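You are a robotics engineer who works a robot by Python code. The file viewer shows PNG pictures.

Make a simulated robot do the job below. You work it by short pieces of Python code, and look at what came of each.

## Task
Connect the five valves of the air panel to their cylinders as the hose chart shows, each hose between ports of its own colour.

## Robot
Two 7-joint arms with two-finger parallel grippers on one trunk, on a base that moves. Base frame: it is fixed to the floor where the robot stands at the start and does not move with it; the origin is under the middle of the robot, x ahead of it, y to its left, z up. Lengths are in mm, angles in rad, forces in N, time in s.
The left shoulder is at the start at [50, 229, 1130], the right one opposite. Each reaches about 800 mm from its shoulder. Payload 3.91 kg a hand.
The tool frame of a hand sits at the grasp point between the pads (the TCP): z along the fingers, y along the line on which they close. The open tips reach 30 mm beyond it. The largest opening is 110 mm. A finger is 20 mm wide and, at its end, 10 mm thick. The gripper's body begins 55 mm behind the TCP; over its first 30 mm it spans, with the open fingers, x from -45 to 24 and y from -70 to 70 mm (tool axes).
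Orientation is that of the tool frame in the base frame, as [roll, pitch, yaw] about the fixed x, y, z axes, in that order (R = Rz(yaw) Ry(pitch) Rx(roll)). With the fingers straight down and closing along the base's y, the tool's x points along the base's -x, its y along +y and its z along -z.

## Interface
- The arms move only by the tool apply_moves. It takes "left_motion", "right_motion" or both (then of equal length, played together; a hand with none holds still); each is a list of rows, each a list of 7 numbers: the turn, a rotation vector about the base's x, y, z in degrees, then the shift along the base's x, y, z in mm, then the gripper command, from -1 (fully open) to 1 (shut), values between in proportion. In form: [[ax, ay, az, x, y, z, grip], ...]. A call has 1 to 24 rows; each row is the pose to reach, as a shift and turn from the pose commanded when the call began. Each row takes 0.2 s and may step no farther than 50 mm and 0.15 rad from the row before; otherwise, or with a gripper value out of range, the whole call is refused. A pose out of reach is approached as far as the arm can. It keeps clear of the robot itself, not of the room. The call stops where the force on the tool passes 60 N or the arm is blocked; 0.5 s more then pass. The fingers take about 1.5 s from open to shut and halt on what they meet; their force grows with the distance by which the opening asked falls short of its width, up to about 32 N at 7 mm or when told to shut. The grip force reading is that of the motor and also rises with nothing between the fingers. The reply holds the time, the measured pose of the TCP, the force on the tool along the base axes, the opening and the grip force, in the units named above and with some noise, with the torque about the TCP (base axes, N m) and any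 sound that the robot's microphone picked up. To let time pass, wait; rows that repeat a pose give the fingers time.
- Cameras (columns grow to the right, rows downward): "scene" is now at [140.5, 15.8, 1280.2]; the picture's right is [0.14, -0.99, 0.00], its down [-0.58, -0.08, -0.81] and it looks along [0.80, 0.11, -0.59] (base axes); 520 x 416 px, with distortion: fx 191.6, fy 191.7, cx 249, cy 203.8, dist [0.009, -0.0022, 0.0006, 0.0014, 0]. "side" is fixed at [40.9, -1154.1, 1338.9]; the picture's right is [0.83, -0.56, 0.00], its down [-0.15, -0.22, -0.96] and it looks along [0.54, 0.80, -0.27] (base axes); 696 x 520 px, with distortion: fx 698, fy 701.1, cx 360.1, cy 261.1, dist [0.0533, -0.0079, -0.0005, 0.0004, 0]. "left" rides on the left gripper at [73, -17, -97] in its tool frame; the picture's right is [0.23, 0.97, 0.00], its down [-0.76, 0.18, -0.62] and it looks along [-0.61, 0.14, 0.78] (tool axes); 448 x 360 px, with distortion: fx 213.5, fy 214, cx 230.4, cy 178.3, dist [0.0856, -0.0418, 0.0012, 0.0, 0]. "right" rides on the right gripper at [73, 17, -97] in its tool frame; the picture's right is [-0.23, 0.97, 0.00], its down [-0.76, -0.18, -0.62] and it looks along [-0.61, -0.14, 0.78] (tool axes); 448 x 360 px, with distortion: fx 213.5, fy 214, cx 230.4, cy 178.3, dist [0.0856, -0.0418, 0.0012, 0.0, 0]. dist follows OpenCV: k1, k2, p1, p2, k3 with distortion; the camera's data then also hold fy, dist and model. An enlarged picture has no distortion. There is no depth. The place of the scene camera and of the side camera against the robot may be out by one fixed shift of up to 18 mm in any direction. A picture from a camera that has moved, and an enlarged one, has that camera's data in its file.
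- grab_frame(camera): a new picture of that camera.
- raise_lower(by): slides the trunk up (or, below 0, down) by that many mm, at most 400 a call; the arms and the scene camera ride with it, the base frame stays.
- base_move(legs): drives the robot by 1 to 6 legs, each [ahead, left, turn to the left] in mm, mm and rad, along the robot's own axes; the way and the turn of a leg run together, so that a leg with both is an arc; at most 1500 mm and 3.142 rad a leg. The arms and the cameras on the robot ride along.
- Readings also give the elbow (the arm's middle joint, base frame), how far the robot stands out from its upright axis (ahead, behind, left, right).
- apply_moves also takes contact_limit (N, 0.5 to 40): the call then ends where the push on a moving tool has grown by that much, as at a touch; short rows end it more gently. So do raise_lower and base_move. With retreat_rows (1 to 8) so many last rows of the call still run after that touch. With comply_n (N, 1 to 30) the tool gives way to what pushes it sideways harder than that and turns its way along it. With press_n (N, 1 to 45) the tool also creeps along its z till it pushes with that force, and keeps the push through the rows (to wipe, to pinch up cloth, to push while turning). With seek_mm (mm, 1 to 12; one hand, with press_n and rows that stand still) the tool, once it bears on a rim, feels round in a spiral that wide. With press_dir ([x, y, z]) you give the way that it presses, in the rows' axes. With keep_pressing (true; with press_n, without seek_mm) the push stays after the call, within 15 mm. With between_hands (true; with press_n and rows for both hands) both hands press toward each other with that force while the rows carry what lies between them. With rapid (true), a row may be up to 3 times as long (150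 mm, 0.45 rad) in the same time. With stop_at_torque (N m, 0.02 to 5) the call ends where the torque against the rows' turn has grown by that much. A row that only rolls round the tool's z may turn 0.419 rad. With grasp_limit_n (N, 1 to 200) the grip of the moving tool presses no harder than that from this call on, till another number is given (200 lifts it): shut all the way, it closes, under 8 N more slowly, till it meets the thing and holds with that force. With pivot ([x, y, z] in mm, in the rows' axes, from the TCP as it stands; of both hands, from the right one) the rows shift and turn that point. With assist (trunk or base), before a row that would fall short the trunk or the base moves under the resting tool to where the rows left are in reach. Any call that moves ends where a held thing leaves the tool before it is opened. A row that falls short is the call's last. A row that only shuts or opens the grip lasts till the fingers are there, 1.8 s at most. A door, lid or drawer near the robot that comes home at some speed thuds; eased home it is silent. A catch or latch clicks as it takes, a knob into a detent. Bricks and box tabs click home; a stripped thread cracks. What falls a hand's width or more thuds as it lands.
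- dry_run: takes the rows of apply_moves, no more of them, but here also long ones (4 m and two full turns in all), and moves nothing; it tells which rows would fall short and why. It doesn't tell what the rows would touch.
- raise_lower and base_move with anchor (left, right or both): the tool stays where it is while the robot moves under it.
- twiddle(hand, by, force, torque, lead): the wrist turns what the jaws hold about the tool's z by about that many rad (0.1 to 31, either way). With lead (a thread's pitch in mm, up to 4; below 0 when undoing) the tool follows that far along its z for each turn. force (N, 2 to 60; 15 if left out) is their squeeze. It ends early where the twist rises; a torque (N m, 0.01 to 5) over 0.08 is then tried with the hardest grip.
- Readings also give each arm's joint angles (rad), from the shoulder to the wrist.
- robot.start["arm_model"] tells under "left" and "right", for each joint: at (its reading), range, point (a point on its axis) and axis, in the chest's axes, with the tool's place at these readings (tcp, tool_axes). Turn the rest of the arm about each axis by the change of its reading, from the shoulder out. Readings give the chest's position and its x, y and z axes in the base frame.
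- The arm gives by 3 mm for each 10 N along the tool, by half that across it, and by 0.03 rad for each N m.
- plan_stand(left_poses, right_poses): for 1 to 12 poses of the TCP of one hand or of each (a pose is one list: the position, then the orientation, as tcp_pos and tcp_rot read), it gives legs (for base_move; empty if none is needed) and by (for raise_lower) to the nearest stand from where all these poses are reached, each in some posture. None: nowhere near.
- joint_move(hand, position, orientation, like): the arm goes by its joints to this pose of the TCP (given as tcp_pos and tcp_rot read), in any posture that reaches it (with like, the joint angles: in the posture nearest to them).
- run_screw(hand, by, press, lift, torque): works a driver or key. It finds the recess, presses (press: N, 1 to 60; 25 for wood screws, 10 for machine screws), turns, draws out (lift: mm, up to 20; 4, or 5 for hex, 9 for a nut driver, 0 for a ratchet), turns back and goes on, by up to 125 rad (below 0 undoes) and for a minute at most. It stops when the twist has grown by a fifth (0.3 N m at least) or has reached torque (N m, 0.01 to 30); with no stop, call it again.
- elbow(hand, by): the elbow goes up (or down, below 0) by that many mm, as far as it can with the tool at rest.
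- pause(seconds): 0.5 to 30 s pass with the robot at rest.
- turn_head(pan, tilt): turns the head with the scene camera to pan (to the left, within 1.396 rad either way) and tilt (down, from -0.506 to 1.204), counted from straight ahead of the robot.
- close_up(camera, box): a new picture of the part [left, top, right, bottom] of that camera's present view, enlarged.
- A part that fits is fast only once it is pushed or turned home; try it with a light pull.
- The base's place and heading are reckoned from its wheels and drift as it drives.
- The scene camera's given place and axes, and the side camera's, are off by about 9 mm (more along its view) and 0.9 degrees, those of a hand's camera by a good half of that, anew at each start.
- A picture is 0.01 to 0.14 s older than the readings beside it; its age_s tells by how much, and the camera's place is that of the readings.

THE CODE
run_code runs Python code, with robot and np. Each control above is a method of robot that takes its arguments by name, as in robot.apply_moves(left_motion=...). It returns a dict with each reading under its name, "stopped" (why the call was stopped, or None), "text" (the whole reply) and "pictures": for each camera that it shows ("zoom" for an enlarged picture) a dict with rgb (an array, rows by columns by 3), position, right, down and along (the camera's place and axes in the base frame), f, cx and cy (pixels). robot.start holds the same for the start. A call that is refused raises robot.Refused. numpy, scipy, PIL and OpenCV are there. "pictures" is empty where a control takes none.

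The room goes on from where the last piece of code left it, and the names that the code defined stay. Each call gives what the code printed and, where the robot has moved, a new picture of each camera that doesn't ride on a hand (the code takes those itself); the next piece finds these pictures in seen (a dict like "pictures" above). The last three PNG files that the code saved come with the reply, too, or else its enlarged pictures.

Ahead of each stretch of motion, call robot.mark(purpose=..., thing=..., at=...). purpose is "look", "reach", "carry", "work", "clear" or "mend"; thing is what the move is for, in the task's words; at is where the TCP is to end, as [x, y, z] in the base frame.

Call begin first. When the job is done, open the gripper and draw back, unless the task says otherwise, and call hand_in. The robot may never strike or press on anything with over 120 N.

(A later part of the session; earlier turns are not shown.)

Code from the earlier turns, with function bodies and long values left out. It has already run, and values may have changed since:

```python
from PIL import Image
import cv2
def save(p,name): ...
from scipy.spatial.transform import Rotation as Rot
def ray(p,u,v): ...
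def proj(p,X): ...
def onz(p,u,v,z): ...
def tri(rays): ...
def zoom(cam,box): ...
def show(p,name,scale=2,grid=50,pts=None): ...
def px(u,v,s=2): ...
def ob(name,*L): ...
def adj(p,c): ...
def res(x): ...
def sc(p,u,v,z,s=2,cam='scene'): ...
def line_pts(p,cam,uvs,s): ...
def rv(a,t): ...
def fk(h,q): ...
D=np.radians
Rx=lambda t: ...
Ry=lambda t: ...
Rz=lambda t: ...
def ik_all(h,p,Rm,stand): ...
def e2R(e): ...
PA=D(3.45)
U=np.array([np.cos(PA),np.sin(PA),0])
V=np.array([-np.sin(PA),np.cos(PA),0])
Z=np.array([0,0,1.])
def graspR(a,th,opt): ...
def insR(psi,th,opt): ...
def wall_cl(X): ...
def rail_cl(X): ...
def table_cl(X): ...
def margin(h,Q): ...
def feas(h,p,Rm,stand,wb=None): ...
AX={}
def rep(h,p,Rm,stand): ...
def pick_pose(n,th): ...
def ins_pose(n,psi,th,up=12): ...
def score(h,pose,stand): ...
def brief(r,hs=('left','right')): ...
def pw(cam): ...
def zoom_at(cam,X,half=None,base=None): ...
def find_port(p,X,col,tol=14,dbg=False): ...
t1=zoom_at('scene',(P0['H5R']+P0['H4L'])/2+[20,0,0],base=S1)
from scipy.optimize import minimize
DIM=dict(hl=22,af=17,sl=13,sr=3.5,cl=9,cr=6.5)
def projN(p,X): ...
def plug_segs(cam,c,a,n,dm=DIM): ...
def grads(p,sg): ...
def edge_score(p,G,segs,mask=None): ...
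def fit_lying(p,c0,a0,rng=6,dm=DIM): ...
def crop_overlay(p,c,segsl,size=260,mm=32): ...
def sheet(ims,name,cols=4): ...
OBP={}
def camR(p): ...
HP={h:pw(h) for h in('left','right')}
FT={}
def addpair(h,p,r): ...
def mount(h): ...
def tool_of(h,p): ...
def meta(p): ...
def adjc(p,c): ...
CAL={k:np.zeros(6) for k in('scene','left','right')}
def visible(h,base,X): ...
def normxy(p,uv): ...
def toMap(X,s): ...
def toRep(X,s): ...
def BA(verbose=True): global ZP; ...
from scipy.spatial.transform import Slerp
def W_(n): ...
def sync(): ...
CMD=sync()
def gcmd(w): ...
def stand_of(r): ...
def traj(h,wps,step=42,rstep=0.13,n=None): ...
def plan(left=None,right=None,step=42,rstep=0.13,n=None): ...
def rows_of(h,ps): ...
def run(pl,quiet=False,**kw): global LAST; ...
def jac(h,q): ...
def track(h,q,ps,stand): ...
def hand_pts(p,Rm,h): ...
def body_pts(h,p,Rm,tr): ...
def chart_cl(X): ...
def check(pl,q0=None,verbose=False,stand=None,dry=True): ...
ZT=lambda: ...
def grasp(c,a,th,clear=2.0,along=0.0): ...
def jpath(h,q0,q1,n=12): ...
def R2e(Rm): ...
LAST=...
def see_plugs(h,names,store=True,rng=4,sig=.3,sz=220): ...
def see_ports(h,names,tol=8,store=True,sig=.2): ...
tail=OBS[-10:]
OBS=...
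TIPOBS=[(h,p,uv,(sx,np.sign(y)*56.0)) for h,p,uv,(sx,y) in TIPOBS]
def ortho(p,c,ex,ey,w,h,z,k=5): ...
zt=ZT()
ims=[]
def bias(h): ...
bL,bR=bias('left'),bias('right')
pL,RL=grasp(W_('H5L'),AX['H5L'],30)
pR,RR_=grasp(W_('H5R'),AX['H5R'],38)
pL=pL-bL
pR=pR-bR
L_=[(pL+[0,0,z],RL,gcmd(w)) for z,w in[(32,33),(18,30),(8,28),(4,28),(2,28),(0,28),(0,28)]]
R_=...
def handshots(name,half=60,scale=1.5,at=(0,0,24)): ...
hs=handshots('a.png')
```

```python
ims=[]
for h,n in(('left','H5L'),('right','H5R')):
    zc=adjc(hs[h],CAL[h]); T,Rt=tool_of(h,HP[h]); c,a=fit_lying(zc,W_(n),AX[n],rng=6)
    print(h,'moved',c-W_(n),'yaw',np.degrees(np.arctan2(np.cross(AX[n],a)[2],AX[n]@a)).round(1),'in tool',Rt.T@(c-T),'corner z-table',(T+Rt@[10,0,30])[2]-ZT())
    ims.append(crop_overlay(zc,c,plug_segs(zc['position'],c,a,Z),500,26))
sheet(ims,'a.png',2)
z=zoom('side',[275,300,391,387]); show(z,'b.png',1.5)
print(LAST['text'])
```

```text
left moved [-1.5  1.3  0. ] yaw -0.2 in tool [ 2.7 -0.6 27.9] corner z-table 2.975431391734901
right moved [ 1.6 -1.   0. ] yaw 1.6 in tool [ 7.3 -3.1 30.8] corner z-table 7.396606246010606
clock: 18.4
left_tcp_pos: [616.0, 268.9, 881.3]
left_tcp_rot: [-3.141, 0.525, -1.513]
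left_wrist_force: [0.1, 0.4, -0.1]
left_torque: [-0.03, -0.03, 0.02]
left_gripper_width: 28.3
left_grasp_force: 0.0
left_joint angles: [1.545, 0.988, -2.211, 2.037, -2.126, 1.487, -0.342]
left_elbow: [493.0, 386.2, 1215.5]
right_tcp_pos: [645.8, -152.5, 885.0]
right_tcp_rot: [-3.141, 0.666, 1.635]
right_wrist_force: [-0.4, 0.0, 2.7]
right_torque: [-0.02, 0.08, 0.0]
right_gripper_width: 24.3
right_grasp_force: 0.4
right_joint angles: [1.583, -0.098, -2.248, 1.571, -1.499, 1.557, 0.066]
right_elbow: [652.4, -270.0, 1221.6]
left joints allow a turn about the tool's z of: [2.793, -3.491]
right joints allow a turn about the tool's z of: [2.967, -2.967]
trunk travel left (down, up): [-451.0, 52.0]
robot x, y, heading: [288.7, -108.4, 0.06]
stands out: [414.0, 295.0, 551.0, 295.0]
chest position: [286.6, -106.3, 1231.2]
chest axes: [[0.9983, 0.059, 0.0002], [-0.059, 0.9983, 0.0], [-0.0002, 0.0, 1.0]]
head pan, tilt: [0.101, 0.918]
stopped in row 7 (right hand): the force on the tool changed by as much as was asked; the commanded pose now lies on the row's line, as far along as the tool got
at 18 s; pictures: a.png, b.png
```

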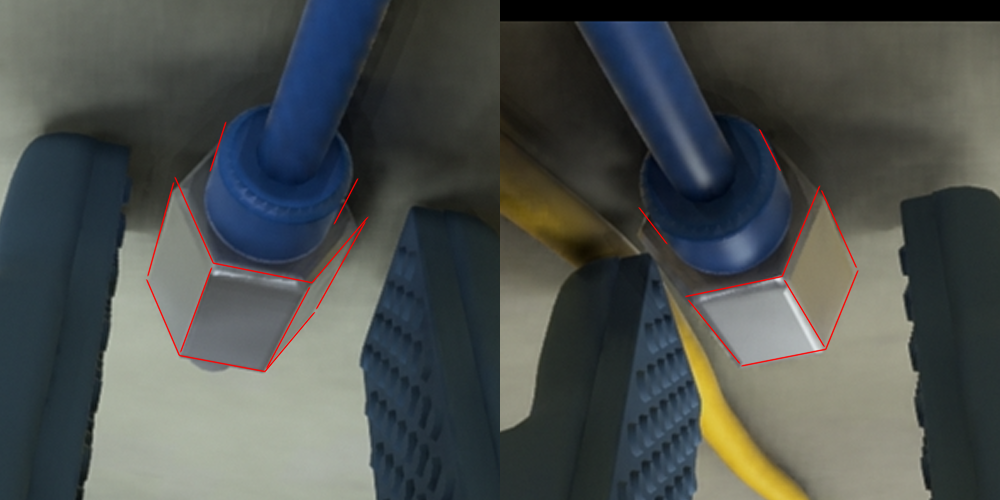

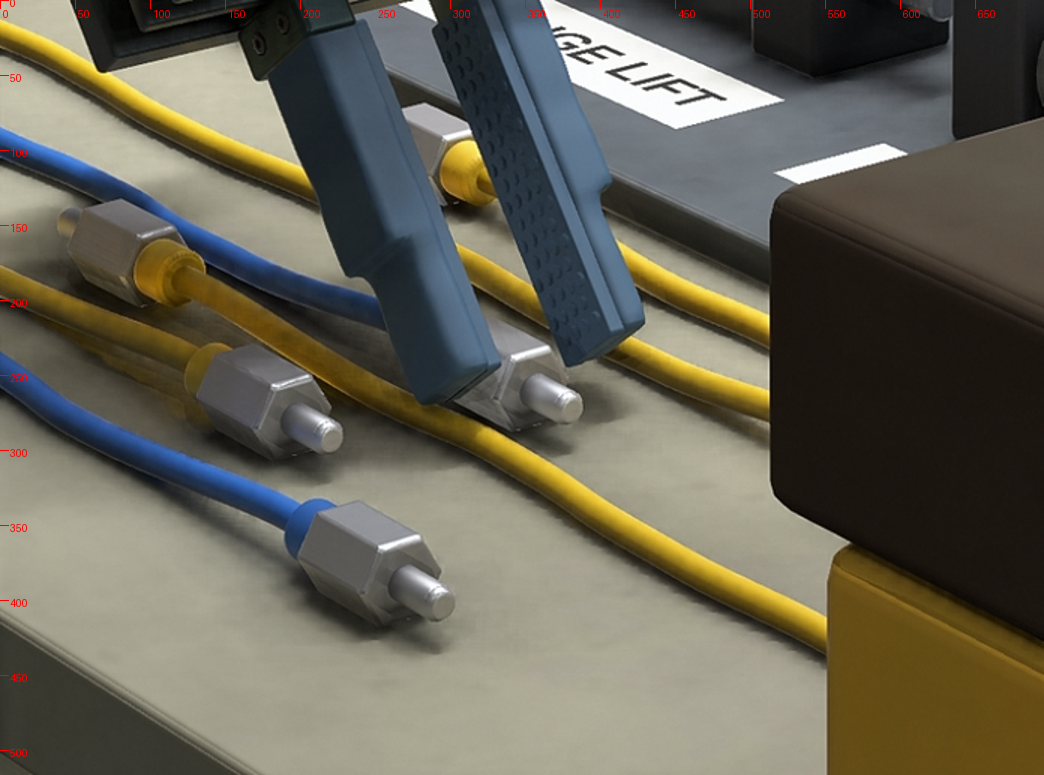

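```python
robot.mark(purpose='reach',thing='blue hose for V5 to GAUGE LIFT',at=(CMD['right'][0]+U*6+[0,0,-5]).round().tolist())
pr,Rr=CMD['right']; pl_,Rl=CMD['left']
r=run({'left':[(pl_+[0,0,-z],Rl,gcmd(28)) for z in(.3,.6,1,1)],'right':[(pr+U*u+[0,-1*u/6,z],Rr,gcmd(24)) for u,z in[(3,.6),(6,.3),(6.5,-3),(6.5,-5.4)]]},contact_limit=6)
hs=handshots('a.png')
for h,n in(('left','H5L'),('right','H5R')):
    zc=adjc(hs[h],CAL[h]); T,Rt=tool_of(h,HP[h]); c,a=fit_lying(zc,W_(n)+(U*6 if h=='right' else 0),AX[n],rng=6)
    print(h,'moved',c-W_(n),'yaw',np.degrees(np.arctan2(np.cross(AX[n],a)[2],AX[n]@a)).round(1),'in tool',Rt.T@(c-T),'corner z-table',(T+Rt@[10,0,30])[2]-ZT())
```

```text
t 19.8 stopped: stopped in row 4 (right hand): the force on the tool changed by as much as was asked; the commanded pose now lies on the row's line, as far along as the tool got | base [288.7, -108.4, 0.06] chest [287.5, -106.5, 1228.3]
  l [616.3, 269.0, 881.3] F [-0.2, -0.3, -0.4] w 28.3 g 0.0 q [1.51, 1.01, -2.15, 2.04, -2.14, 1.52, -0.36] E [484.0, 387.9, 1207.2]
  r [653.3, -151.1, 884.6] F [-1.1, 0.2, 2.4] w 24.5 g 1.1 q [1.59, -0.09, -2.24, 1.55, -1.49, 1.56, 0.04] E [653.2, -270.8, 1219.7]
   ["left joints allow a turn about the tool's z of: [2.618, -3.491]", "right joints allow a turn about the tool's z of: [2.967, -2.967]", "stopped in row 4 (right hand): the force on the tool changed by as much as was asked; the commanded pose now lies on the row's line, as far along as the tool got"]
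   err l [ 0.3 -0.   1. ] [0.0, 0.01, 0.02]
   err r [-2.2  0.1  4. ] [-0.13, 0.3, -0.05]
left moved [-1.5  1.3  0. ] yaw -0.3 in tool [ 2.7 -0.2 27.9] corner z-table 2.9850386468449415
right moved [5.5 1.5 0. ] yaw 3.5 in tool [ 9.  -3.1 27.8] corner z-table 6.041867162472727
at 20 s; pictures: scene, side, a.png
```

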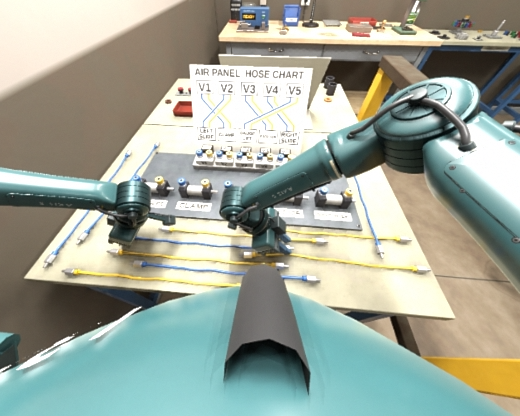

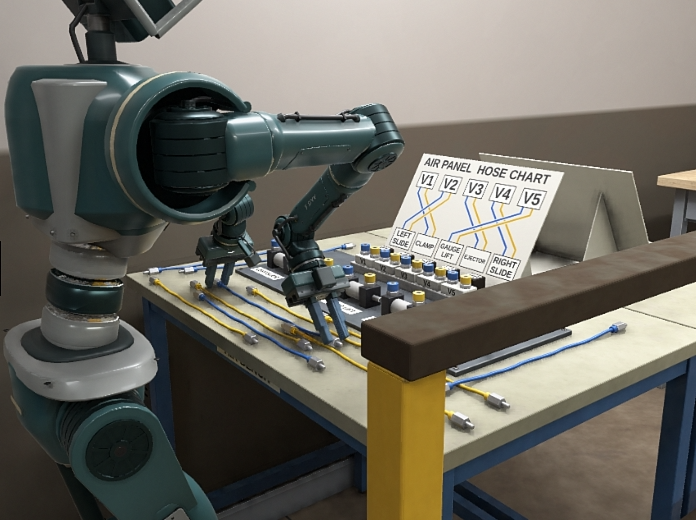

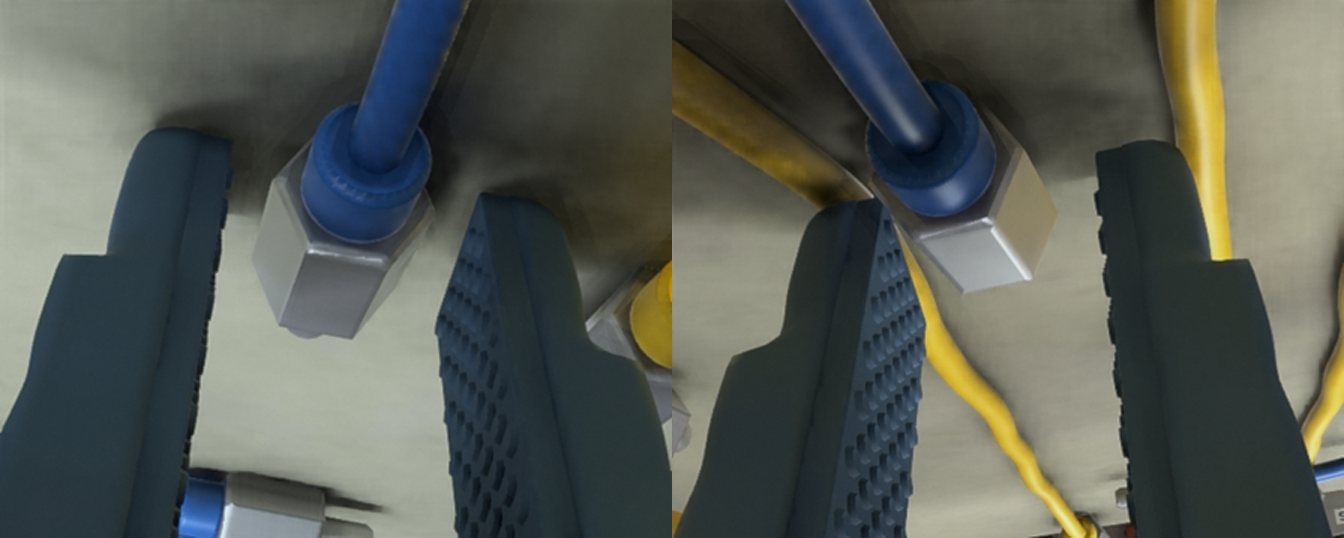

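```python
robot.mark(purpose='mend',thing='blue hose plug, finger rests on the yellow hose beside it',at=(CMD['right'][0]-U*6.5+[0,0,-5]).round().tolist())
pr,Rr=CMD['right']
r=run({'right':[(pr+U*u+[0,0,z],Rr,gcmd(24)) for u,z in[(-6,0),(-13,0),(-13,3),(-7,3),(-7,-1),(-7,-4.5)]]},contact_limit=6)
hs=handshots('a.png')
for h,n in(('right','H5R'),):
    zc=adjc(hs[h],CAL[h]); T,Rt=tool_of(h,HP[h]); c,a=fit_lying(zc,W_(n)+U*4,AX[n],rng=6)
    print(h,'moved',c-W_(n),'yaw',np.degrees(np.arctan2(np.cross(AX[n],a)[2],AX[n]@a)).round(1),'in tool',Rt.T@(c-T),'corner z-table',(T+Rt@[10,0,30])[2]-ZT(),T)
```

```text
t 21.8 stopped: stopped in row 6 (right hand): the force on the tool changed by as much as was asked; the commanded pose now lies on the row's line, as far along as the tool got | base [288.7, -108.3, 0.06] chest [287.6, -106.5, 1228.3]
  r [646.0, -153.7, 883.5] F [0.8, -0.3, 2.6] w 24.3 g 0.0 q [1.59, -0.09, -2.24, 1.58, -1.5, 1.56, 0.06] E [653.2, -270.8, 1219.7]
   ["right joints allow a turn about the tool's z of: [2.967, -2.967]", "stopped in row 6 (right hand): the force on the tool changed by as much as was asked; the commanded pose now lies on the row's line, as far along as the tool got"]
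   err r [ 2.3 -0.9  5.2] [-0.0, -0.17, 0.05]
right moved [ 1.  -1.5  0. ] yaw 0.8 in tool [ 8.1 -3.1 29.4] corner z-table 6.71950904592893 [ 646.3 -153.6  883.8]
at 22 s; pictures: scene, side, a.png
```

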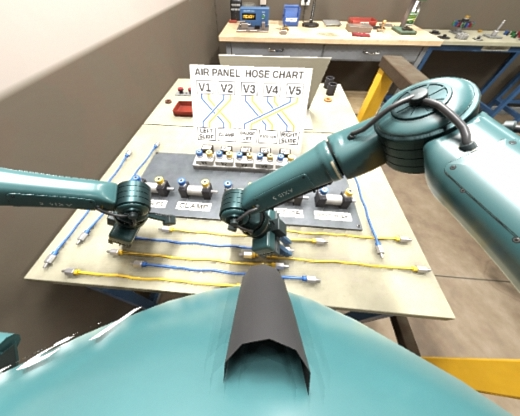

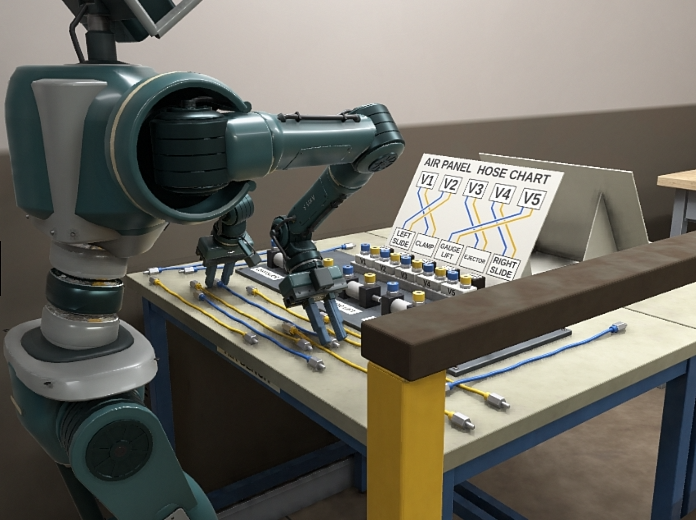

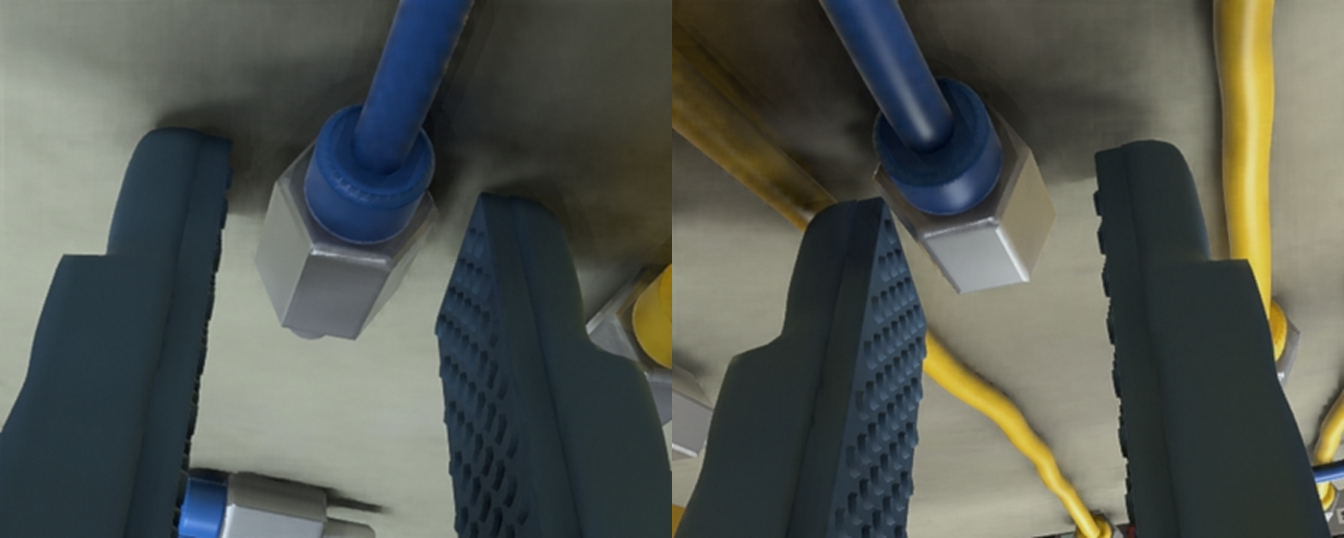

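```python
print(LAST['right_torque'])
zc=adjc(hs['right'],CAL['right']); T,Rt=tool_of('right',HP['right'])
z=adjc(zoom('right',[100,20,330,204]),CAL['right'])
im=ortho(z,T+Rt@[10,0,30],U,V,100,120,ZT()+3,k=6); Image.fromarray(im).save('a.png')
z=zoom('side',[275,300,391,387]); show(z,'b.png',1.5)
```

```text
[-0.05, 0.03, 0.0]
at 22 s; pictures: a.png, b.png
```

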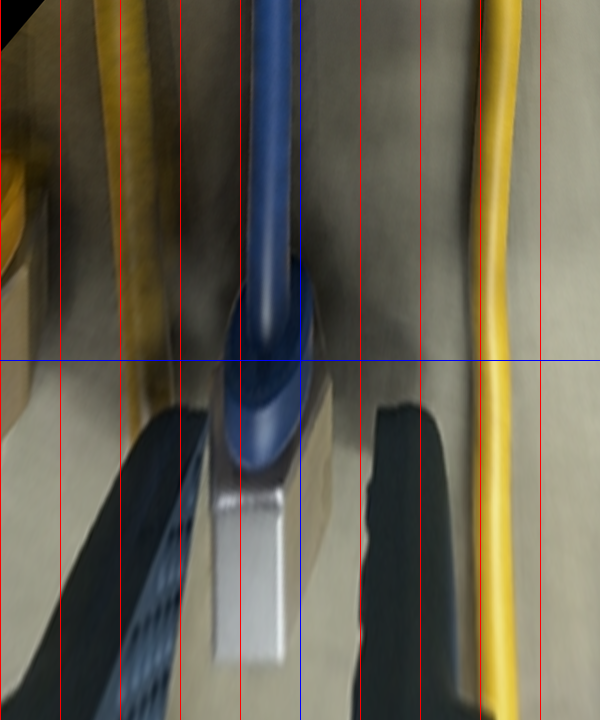

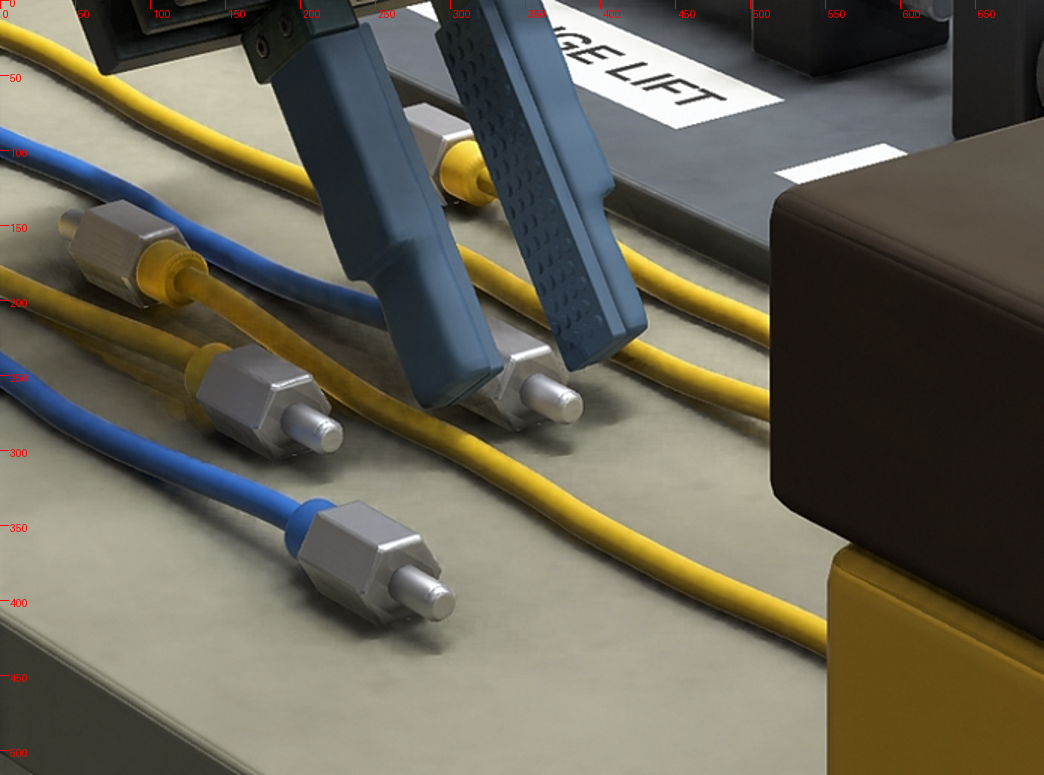

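```python
pr,Rr=CMD['right']
r=run({'right':[(pr+U*u+[0,0,z],Rr,gcmd(24)) for u,z in[(-1.6,.5),(-2,-2),(-3,-2.5),(-3,-4)]]},contact_limit=6)
hs=handshots('a.png')
for h,n in(('right','H5R'),):
    zc=adjc(hs[h],CAL[h]); T,Rt=tool_of(h,HP[h]); c,a=fit_lying(zc,W_(n)+U*1,AX[n],rng=6)
    print(h,'moved',c-W_(n),'yaw',np.degrees(np.arctan2(np.cross(AX[n],a)[2],AX[n]@a)).round(1),'in tool',Rt.T@(c-T),'corner z-table',(T+Rt@[10,0,30])[2]-ZT(),T)
```

```text
t 23.1 stopped: stopped in row 4 (right hand): the force on the tool changed by as much as was asked; the commanded pose now lies on the row's line, as far along as the tool got | base [288.7, -108.3, 0.06] chest [287.8, -106.5, 1228.3]
  r [645.0, -153.2, 883.6] F [0.3, -0.3, 1.8] w 24.1 g 0.1 q [1.59, -0.09, -2.24, 1.58, -1.5, 1.56, 0.07] E [653.9, -270.1, 1220.7]
   ["right joints allow a turn about the tool's z of: [2.967, -2.967]", "stopped in row 4 (right hand): the force on the tool changed by as much as was asked; the commanded pose now lies on the row's line, as far along as the tool got"]
   err r [0.7 1.5 4. ] [0.25, -0.0, -0.08]
right moved [0.7 0.5 0. ] yaw 0.8 in tool [ 8.3 -1.1 29.1] corner z-table 6.666379569108813 [ 644.1 -152.3  883.8]
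at 23 s; pictures: scene, side, a.png
```

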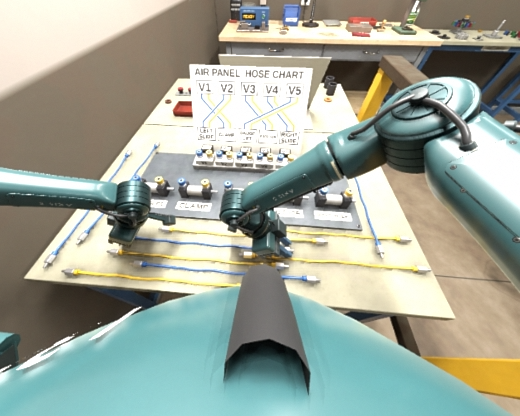

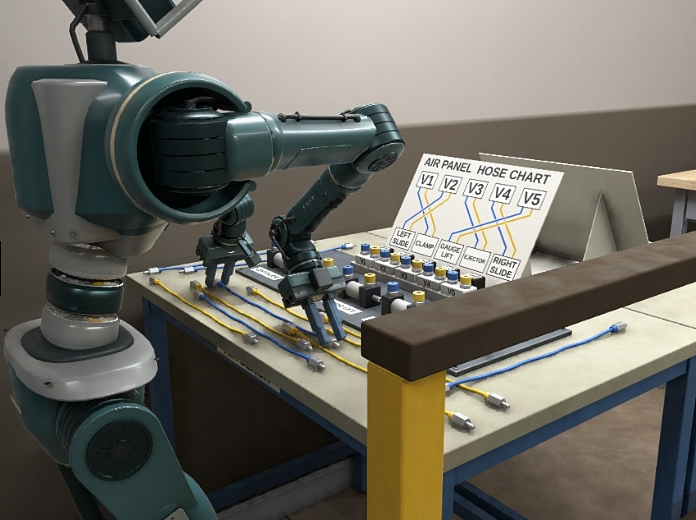

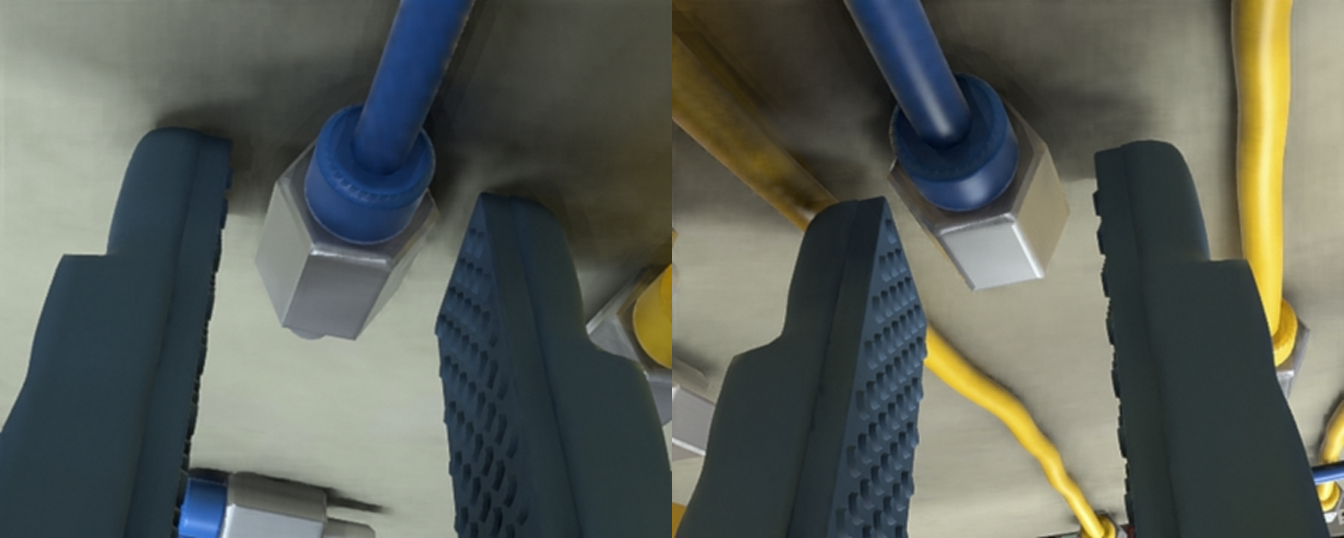

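```python
pr,Rr=CMD['right']
r=run({'right':[(pr+U*u+[0,0,z],Rr,gcmd(24)) for u,z in[(-5,0.3),(-5,1.8),(-1,1.8),(-1,-2),(-1,-3.8)]]},contact_limit=6)
hs=handshots('a.png')
for h,n in(('right','H5R'),):
    zc=adjc(hs[h],CAL[h]); T,Rt=tool_of(h,HP[h]); c,a=fit_lying(zc,W_(n)+U*1,AX[n],rng=6)
    print(h,'moved',c-W_(n),'yaw',np.degrees(np.arctan2(np.cross(AX[n],a)[2],AX[n]@a)).round(1),'in tool',Rt.T@(c-T),'corner z-table',(T+Rt@[10,0,30])[2]-ZT(),T)
```

```text
t 24.6 stopped: None | base [288.7, -108.3, 0.06] chest [287.8, -106.5, 1228.4]
  r [642.5, -152.9, 879.9] F [0.2, 0.1, -0.1] w 24.4 g 0.2 q [1.58, -0.09, -2.25, 1.59, -1.5, 1.56, 0.08] E [657.2, -271.6, 1215.4]
   ["right joints allow a turn about the tool's z of: [2.967, -2.967]"]
   err r [-1.2 -1.3  1.1] [-0.13, 0.02, -0.05]
right moved [-2. -3.  0.] yaw -0.6 in tool [ 5.1 -1.7 28.2] corner z-table 3.950320652111486 [ 641.9 -153.6  881.1]
at 25 s; pictures: scene, side, a.png
```

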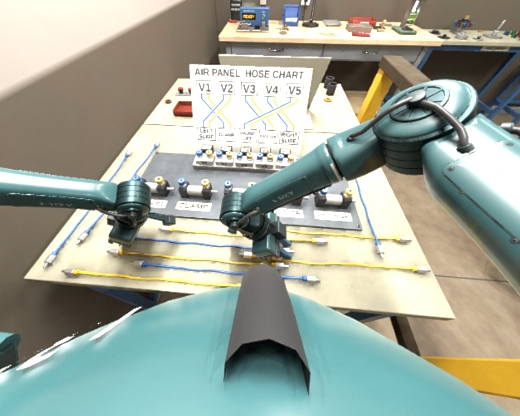

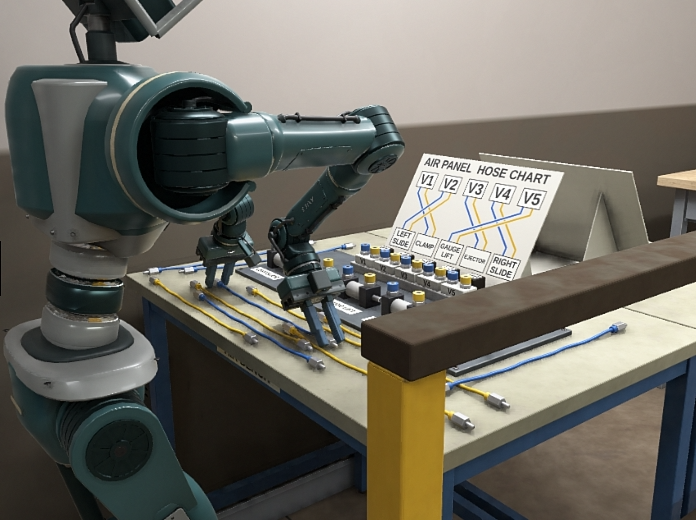

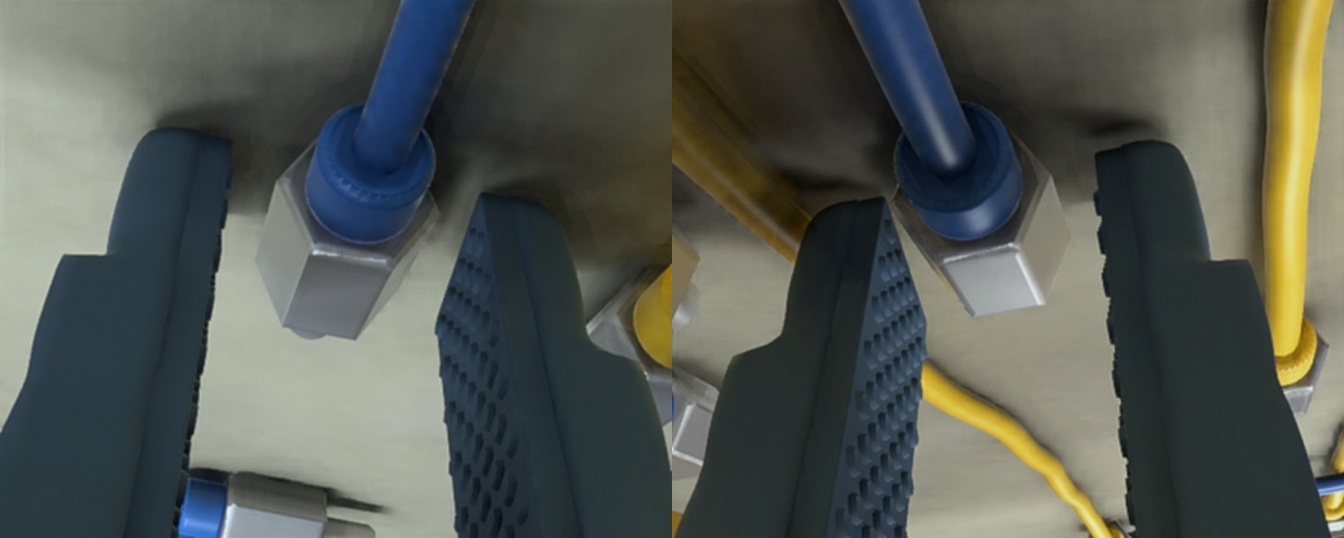

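```python
robot.mark(purpose='reach',thing='blue hose for V5 to GAUGE LIFT',at=CMD['right'][0].round().tolist())
pl={h:[(CMD[h][0]+[0,0,-.7],CMD[h][1],1.0)]*3 for h in('left','right')}
r=run(pl); hs=handshots('a.png',half=45)
z=zoom('side',[275,300,391,387]); show(z,'b.png',1.5)
```

```text
t 25.5 stopped: None | base [288.7, -108.3, 0.06] chest [287.5, -106.7, 1228.4]
  l [616.9, 268.1, 880.8] F [0.5, 0.6, 1.8] w 17.0 g 31.8 q [1.51, 1.0, -2.15, 2.04, -2.14, 1.52, -0.36] E [489.2, 385.9, 1207.0]
  r [642.5, -152.9, 879.8] F [0.8, -0.5, 3.0] w 17.0 g 32.2 q [1.58, -0.09, -2.25, 1.58, -1.5, 1.56, 0.08] E [657.2, -271.6, 1215.4]
   ["left joints allow a turn about the tool's z of: [2.618, -3.491]", "right joints allow a turn about the tool's z of: [2.967, -2.967]"]
   err l [ 1.4  0.3 -0.5] [0.04, 0.02, -0.06]
   err r [-1.2 -1.3  1.7] [-0.19, -0.04, -0.06]
at 26 s; pictures: scene, side, a.png, b.png
```

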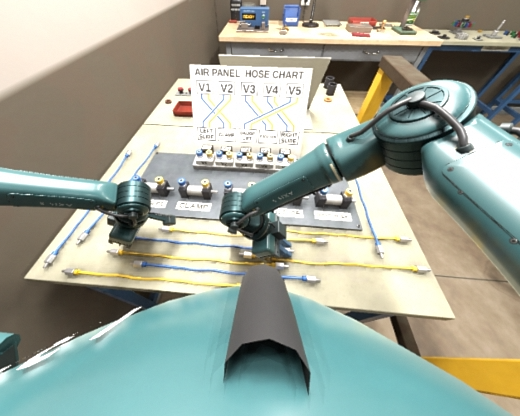

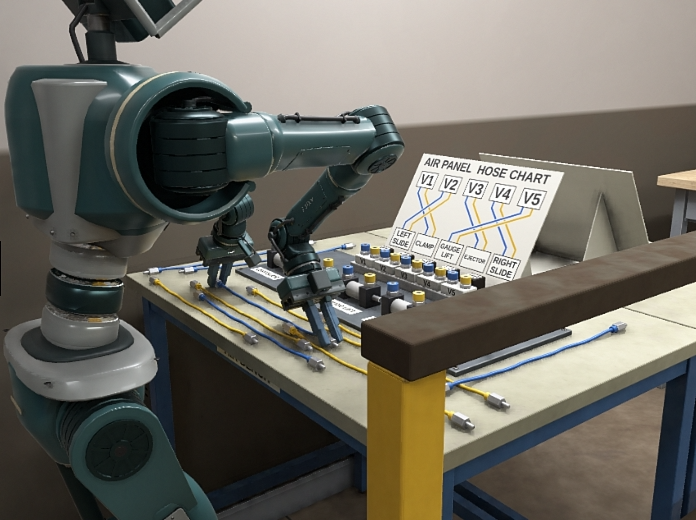

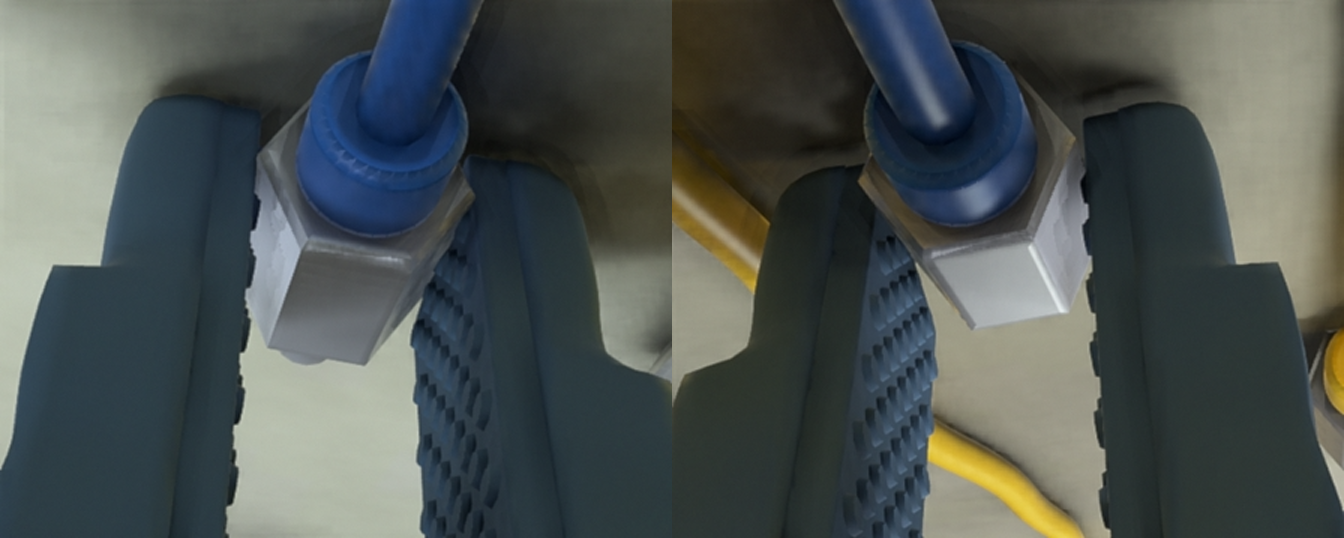

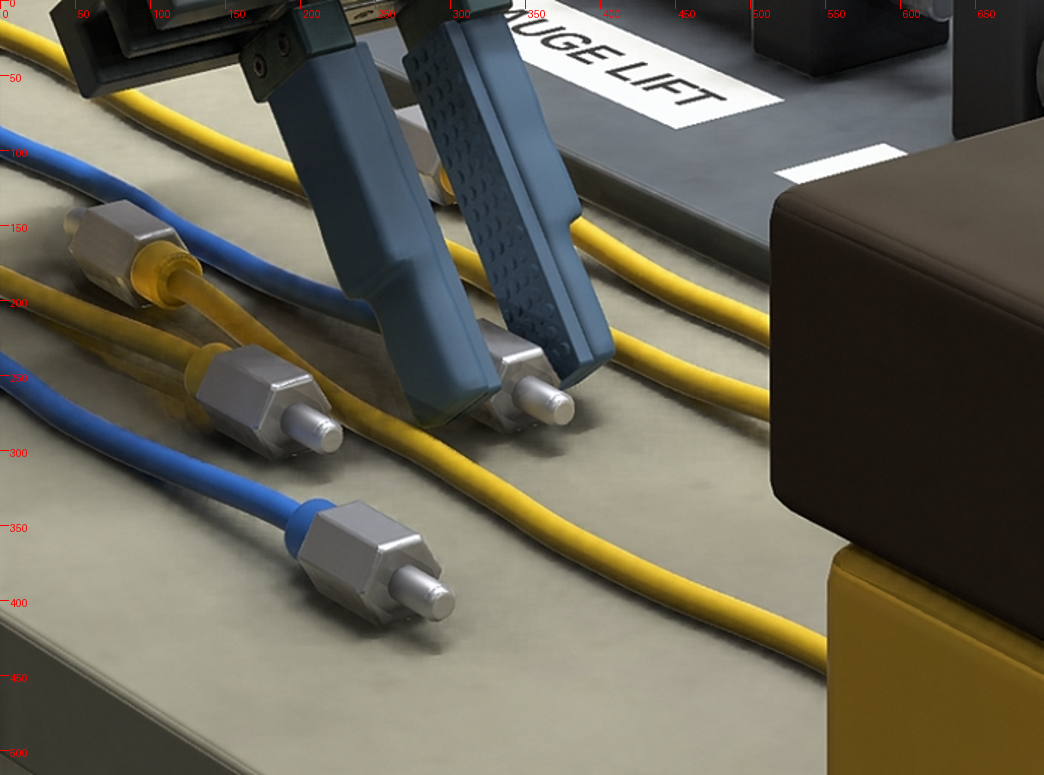

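```python
def tool_cam(h,z):
    """picture z with its calibrated camera expressed in the tool frame"""
    Rm,t=mount(h); q=dict(z); q['position']=t; q['right'],q['down'],q['along']=Rm.T; return adjc(q,CAL[h])
def held_segs(cam,c,a,n,dm=DIM):
    b=np.cross(a,n); Rr=dm['af']/np.sqrt(3)-0.25; h=dm['hl']/2; v=cam-c; segs=[]
    fn=[np.cos(k*np.pi/3)*n+np.sin(k*np.pi/3)*b for k in range(6)]; vis=[(v-f*dm['af']/2)@f>0 for f in fn]
    vt=[Rr*(np.cos((k+.5)*np.pi/3)*n+np.sin((k+.5)*np.pi/3)*b) for k in range(6)]
    w=np.cross(a,v); w/=np.linalg.norm(w); t=np.cross(w,a); t*=np.sign(t@v)
    for k in range(6):
        if vis[k] and vis[(k+1)%6]: segs.append((c+vt[k]-a*(h-1),c+vt[k]+a*(h-1),1.0))
        if vis[k] and fn[k]@t>0.3: segs.append((c+vt[k]+a*(h-.3),c+vt[k-1]+a*(h-.3),1.0)); segs.append((c+vt[k]-a*(h-.3),c+vt[k-1]-a*(h-.3),0.7))
        elif fn[k]@t<-0.2 and abs(fn[k]@w)>.4: segs.append((c+vt[k]-a*h,c+vt[k-1]-a*h,0.3))
    circ=lambda o,r,u0,u1,m,wt:[(o+r*(np.cos(u)*t+np.sin(u)*w),o+r*(np.cos(u2)*t+np.sin(u2)*w),wt) for u,u2 in zip(np.linspace(u0,u1,m+1)[:-1],np.linspace(u0,u1,m+1)[1:])]
    segs+=circ(c-a*h,dm['cr'],-1.5,1.5,8,.35)
    for s in(1,-1):
        segs+=circ(c-a*(h+dm['cl']-.6),dm['cr']-.1,s*1.5,s*2.5,3,.3); segs.append((c-a*h+s*w*dm['cr'],c-a*(h+dm['cl']-.6)+s*w*dm['cr'],.4))
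    return segs
HELD={}
def fit_held(h,c0,th0,name=None,wide=False):
    Rm,t=mount(h); base=dict(HP[h]); base['position']=t; base['right'],base['down'],base['along']=Rm.T
    u,v=proj(adjc(base,CAL[h]),c0); z=tool_cam(h,zoom(h,[round(u-40),round(v-36),round(u+40),round(v+28)]))
    def mk(x):
        th=D(th0)+x[3]/15; a=np.array([-np.cos(th),x[5]/15,np.sin(th)]); a/=np.linalg.norm(a); n0=np.array([-np.sin(th),0,-np.cos(th)]); n0-=a*(n0@a); n0/=np.linalg.norm(n0)
        vd=(c0-z['position']); vd/=np.linalg.norm(vd); e=np.cross([0,1,0],vd); e/=np.linalg.norm(e)
        return c0+x[0]*e+np.array([0,x[1],0])+x[2]*vd*3,a,rv(a,x[4]/9)@n0
    def f(x):
        c,a,n=mk(x); return -edge_score(z,G,held_segs(z['position'],c,a,n))+(c[1]/1.0)**2*.01+(x[5]/.4)**2*.01+(x[2])**2*.002
    G=grads(z,4); x=min(([i,0,0,k,j,0] for i in np.arange(-4,4.1,.7) for j in(-4.7,-2.4,0,2.4) for k in((-4,-2,0,2,4) if wide else (0,))),key=f)
    for sg in(3,1.5):
        G=grads(z,sg); s=minimize(f,x,method='Nelder-Mead',options=dict(initial_simplex=np.array(x)+np.r_[np.zeros((1,6)),np.eye(6)*.4],xatol=.02,fatol=1e-4,maxfev=700)); x=s.x
    c,a,n=mk(x); print(' held',h[0],'c',c,'tilt',np.degrees(np.arctan2(a[2],-a[0])).round(1),'yaw',np.degrees(a[1]).round(1),'roll',np.degrees(x[4]/9).round(0),'score',round(-s.fun,2),'tip',c+a*24)
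    return c,a,crop_overlay(z,c,held_segs(z['position'],c,a,n),420,22)
ims=[]
for h,c0,th in(('left',np.array([2.9,0,27.6]),30),('right',np.array([5.1,0,27.8]),38)):
    c,a,im=fit_held(h,c0,th); ims.append(im); HELD[h]=(np.array([c[0],0,c[2]]),np.array([-np.cos(D(th)),0,np.sin(D(th))]))
sheet(ims,'a.png',2)
def hold(h,X,psi,lean=None):
    """TCP pose that puts the held plug's hex centre at X, stem down, hand heading psi (deg, from the panel's depth axis)"""
    c,a=HELD[h]; Rm=insR(D(psi)+PA,np.arctan2(a[2],-a[0]),'B')
    if lean is not None: Rm=Rot.from_rotvec(lean,degrees=True).as_matrix()@Rm
    return np.array(X,float)-Rm@c,Rm,1.0
def plugpos(h): return CMD[h][0]+CMD[h][1]@HELD[h][0]
def span(pl):
    ps={h:pl.get(h) or [(CMD[h][0],CMD[h][1],0)]*len(next(iter(pl.values()))) for h in('left','right')}; out=[]
    for (p,Rm,g),(p2,R2,g2) in zip(ps['left'],ps['right']):
        a=Rm@HELD['left'][1]; b=R2@HELD['right'][1]; A=p+Rm@HELD['left'][0]-20*a; B=p2+R2@HELD['right'][0]-20*b; d=B-A; L=np.linalg.norm(d); d/=L
        ex=lambda t:35*(t-np.sin(t)); out.append(L+ex(np.arccos(np.clip(-a@d,-1,1)))+ex(np.arccos(np.clip(b@d,-1,1))))
    print(' hose need',np.round(out).astype(int).tolist())
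pL,RL=CMD['left']; pR,RR_=CMD['right']
pl=plan(left=[(pL+[0,-6,50],RL,1),hold('left',[770,215,1075],-50)],right=[(pR+[0,6,50],RR_,1),hold('right',[810,-125,1075],50)]); check(pl); span(pl)
```

```text
held l c [-0.   0.7 30.8] tilt 30.1 yaw 0.4 roll 0.0 score 2.89 tip [-20.8   0.8  42.9]
 held r c [ 5.1 -0.2 27.3] tilt 38.7 yaw 0.7 roll 3.0 score 2.8 tip [-13.6   0.1  42.3]
rows 16 arm-arm 98@1
 l err 0.1 margin 0.28(j4@4) wall 11 rail 695 chart 135 chest 182 lowest 922 q_end [1.72, 1.48, -1.87, 1.88, -0.8, 0.58, -0.96] E [ 352.2  434.2 1229.5]
 r err 0.0 margin 0.32(j2@0) wall 509 rail 89 chart 135 chest 136 lowest 903 q_end [1.69, 0.84, -1.79, 2.0, -1.97, 0.57, 0.54] E [ 584.3 -536.3 1250. ]
 dry: every row is in reach
 hose need [405, 395, 387, 378, 371, 365, 359, 356, 353, 353, 354, 357, 362, 369, 378, 382]
at 26 s; pictures: scene, side, a.png
```

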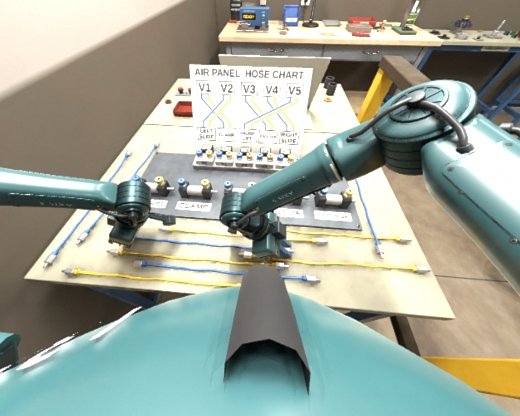

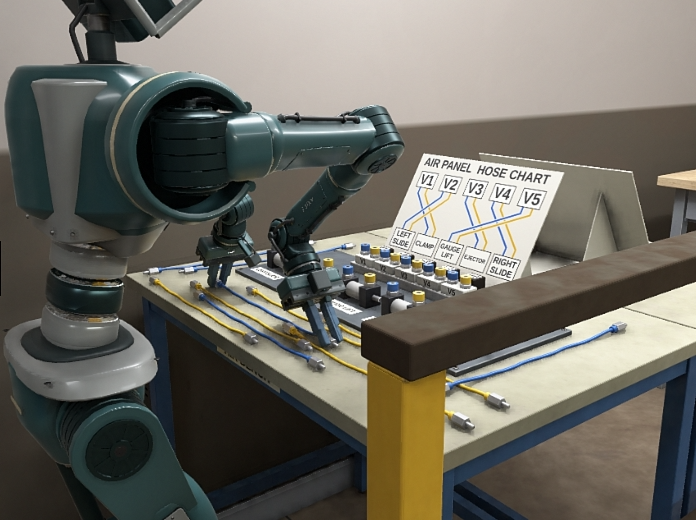

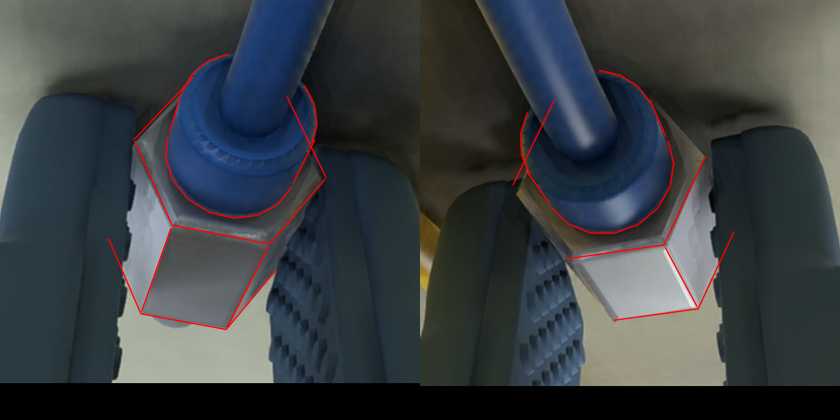

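```python
def set_held(h,c_fit,th,clear):
    """slide the fitted centre along its view ray to where the bench puts it"""
    n0=np.array([-np.sin(D(th)),0,-np.cos(D(th))]); cam=tool_cam(h,meta(HP[h]))['position']; vd=c_fit-cam
    s=((np.array([10,0,30])@n0+8.5-clear)-cam@n0)/(vd@n0); c=cam+s*vd
    HELD[h]=(np.array([c[0],0,c[2]]),np.array([-np.cos(D(th)),0,np.sin(D(th))])); print(' set',h[0],c)
set_held('left',np.array([0,.7,30.8]),30,2.6); set_held('right',np.array([5.1,-.2,27.3]),38,2.7)
pl=plan(left=[(pL+[5,-8,50],RL,1),hold('left',[850,165,1085],-45)],right=[(pR+[5,6,50],RR_,1),hold('right',[870,-135,1075],50)]); check(pl); span(pl)
```

```text
set l [ 1.7  0.3 28. ]
 set r [ 5.9  0.  25.8]
rows 16 arm-arm 95@1
 l err 0.0 margin 0.34(j4@3) wall 23 rail 692 chart 135 chest 184 lowest 923 q_end [1.58, 1.21, -1.69, 1.76, -1.13, 0.46, -0.53] E [ 436.2  414.5 1226.8]
 r err 0.0 margin 0.32(j2@0) wall 509 rail 90 chart 135 chest 147 lowest 903 q_end [1.66, 0.77, -1.76, 1.76, -1.7, 0.53, 0.2] E [ 597.9 -520.  1245. ]
 dry: every row is in reach
 hose need [400, 389, 377, 367, 357, 348, 340, 334, 329, 326, 325, 325, 328, 332, 338, 341]
at 26 s; pictures: scene, side
```

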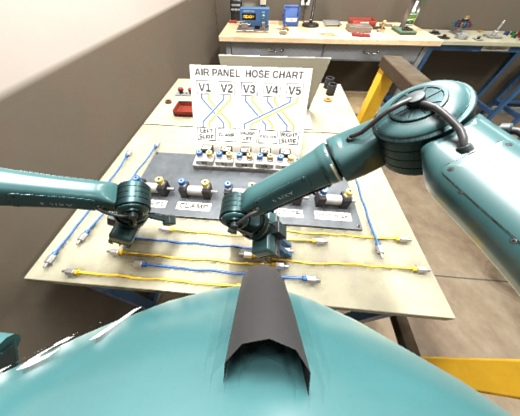

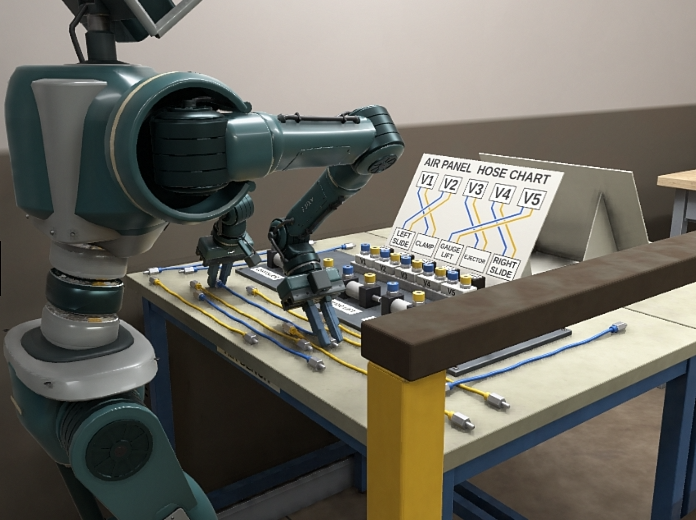

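```python
def mid(h,end,frac,X):
    Rm=Slerp([0,1],Rot.from_matrix([CMD[h][1],end[1]]))(frac).as_matrix(); return np.array(X,float)-Rm@HELD[h][0],Rm,1.0
eL=hold('left',[855,160,1085],-45); eR=hold('right',[880,-135,1070],50)
pl=plan(left=[(pL+[3,-6,45],RL,1),mid('left',eL,.5,[715,225,1040]),eL],right=[(pR+[3,5,45],RR_,1),mid('right',eR,.5,[735,-140,1035]),eR]); check(pl); span(pl)
robot.mark(purpose='carry',thing='blue hose V5 to GAUGE LIFT',at=eR[0].round().tolist())
r=run(pl)
ims=[]
for h,th in(('left',30),('right',38)):
    c,a,im=fit_held(h,HELD[h][0],th); ims.append(im)
sheet(ims,'a.png',2)
z=zoom('side',[250,130,540,347]); show(z,'b.png',1.5)
```

```text
rows 16 arm-arm 100@0
 l err 0.0 margin 0.34(j4@3) wall 26 rail 694 chart 135 chest 184 lowest 923 q_end [1.58, 1.18, -1.69, 1.75, -1.14, 0.46, -0.52] E [ 442.4  412.  1226.8]
 r err 0.0 margin 0.32(j2@0) wall 511 rail 88 chart 135 chest 145 lowest 903 q_end [1.64, 0.75, -1.75, 1.71, -1.66, 0.53, 0.15] E [ 601.6 -515.5 1240.3]
 dry: every row is in reach
 hose need [400, 391, 381, 372, 365, 358, 352, 346, 341, 338, 335, 333, 333, 334, 335, 336]
t 28.4 stopped: stopped in row 13 (right hand): the held thing left the tool; the commanded pose is now the measured one | base [288.7, -108.3, 0.06] chest [287.8, -107.1, 1229.8]
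  l [746.2, 216.4, 1082.7] F [0.2, -0.5, 0.7] w 17.2 g 31.8 q [1.79, 1.29, -1.78, 1.91, -1.4, 1.02, -0.49] E [409.4, 424.5, 1249.9]
  r [767.1, -150.4, 1071.2] F [0.5, -0.5, -0.5] w 0.0 g 23.1 q [1.84, 0.63, -1.85, 1.9, -1.6, 1.02, 0.17] E [614.0, -487.2, 1294.1]
   ["left joints allow a turn about the tool's z of: [2.443, -3.491]", "right joints allow a turn about the tool's z of: [2.793, -3.142]", 'heard: thud', 'stopped in row 13 (right hand): the held thing left the tool; the commanded pose is now the measured one']
   err l [-89.   38.7 -14.4] [27.83, 13.69, -11.68]
   err r [-98.2   3.4  -9. ] [-29.19, 8.75, 10.38]
 held l c [-0.9  0.9 32.3] tilt 28.7 yaw 0.0 roll 0.0 score 3.62 tip [-21.9   0.9  43.8]
 held r c [ 8.5 -0.  31. ] tilt 30.7 yaw -1.0 roll 17.0 score 1.7 tip [-12.1  -0.4  43.2]
at 28 s; pictures: scene, side, a.png, b.png
```

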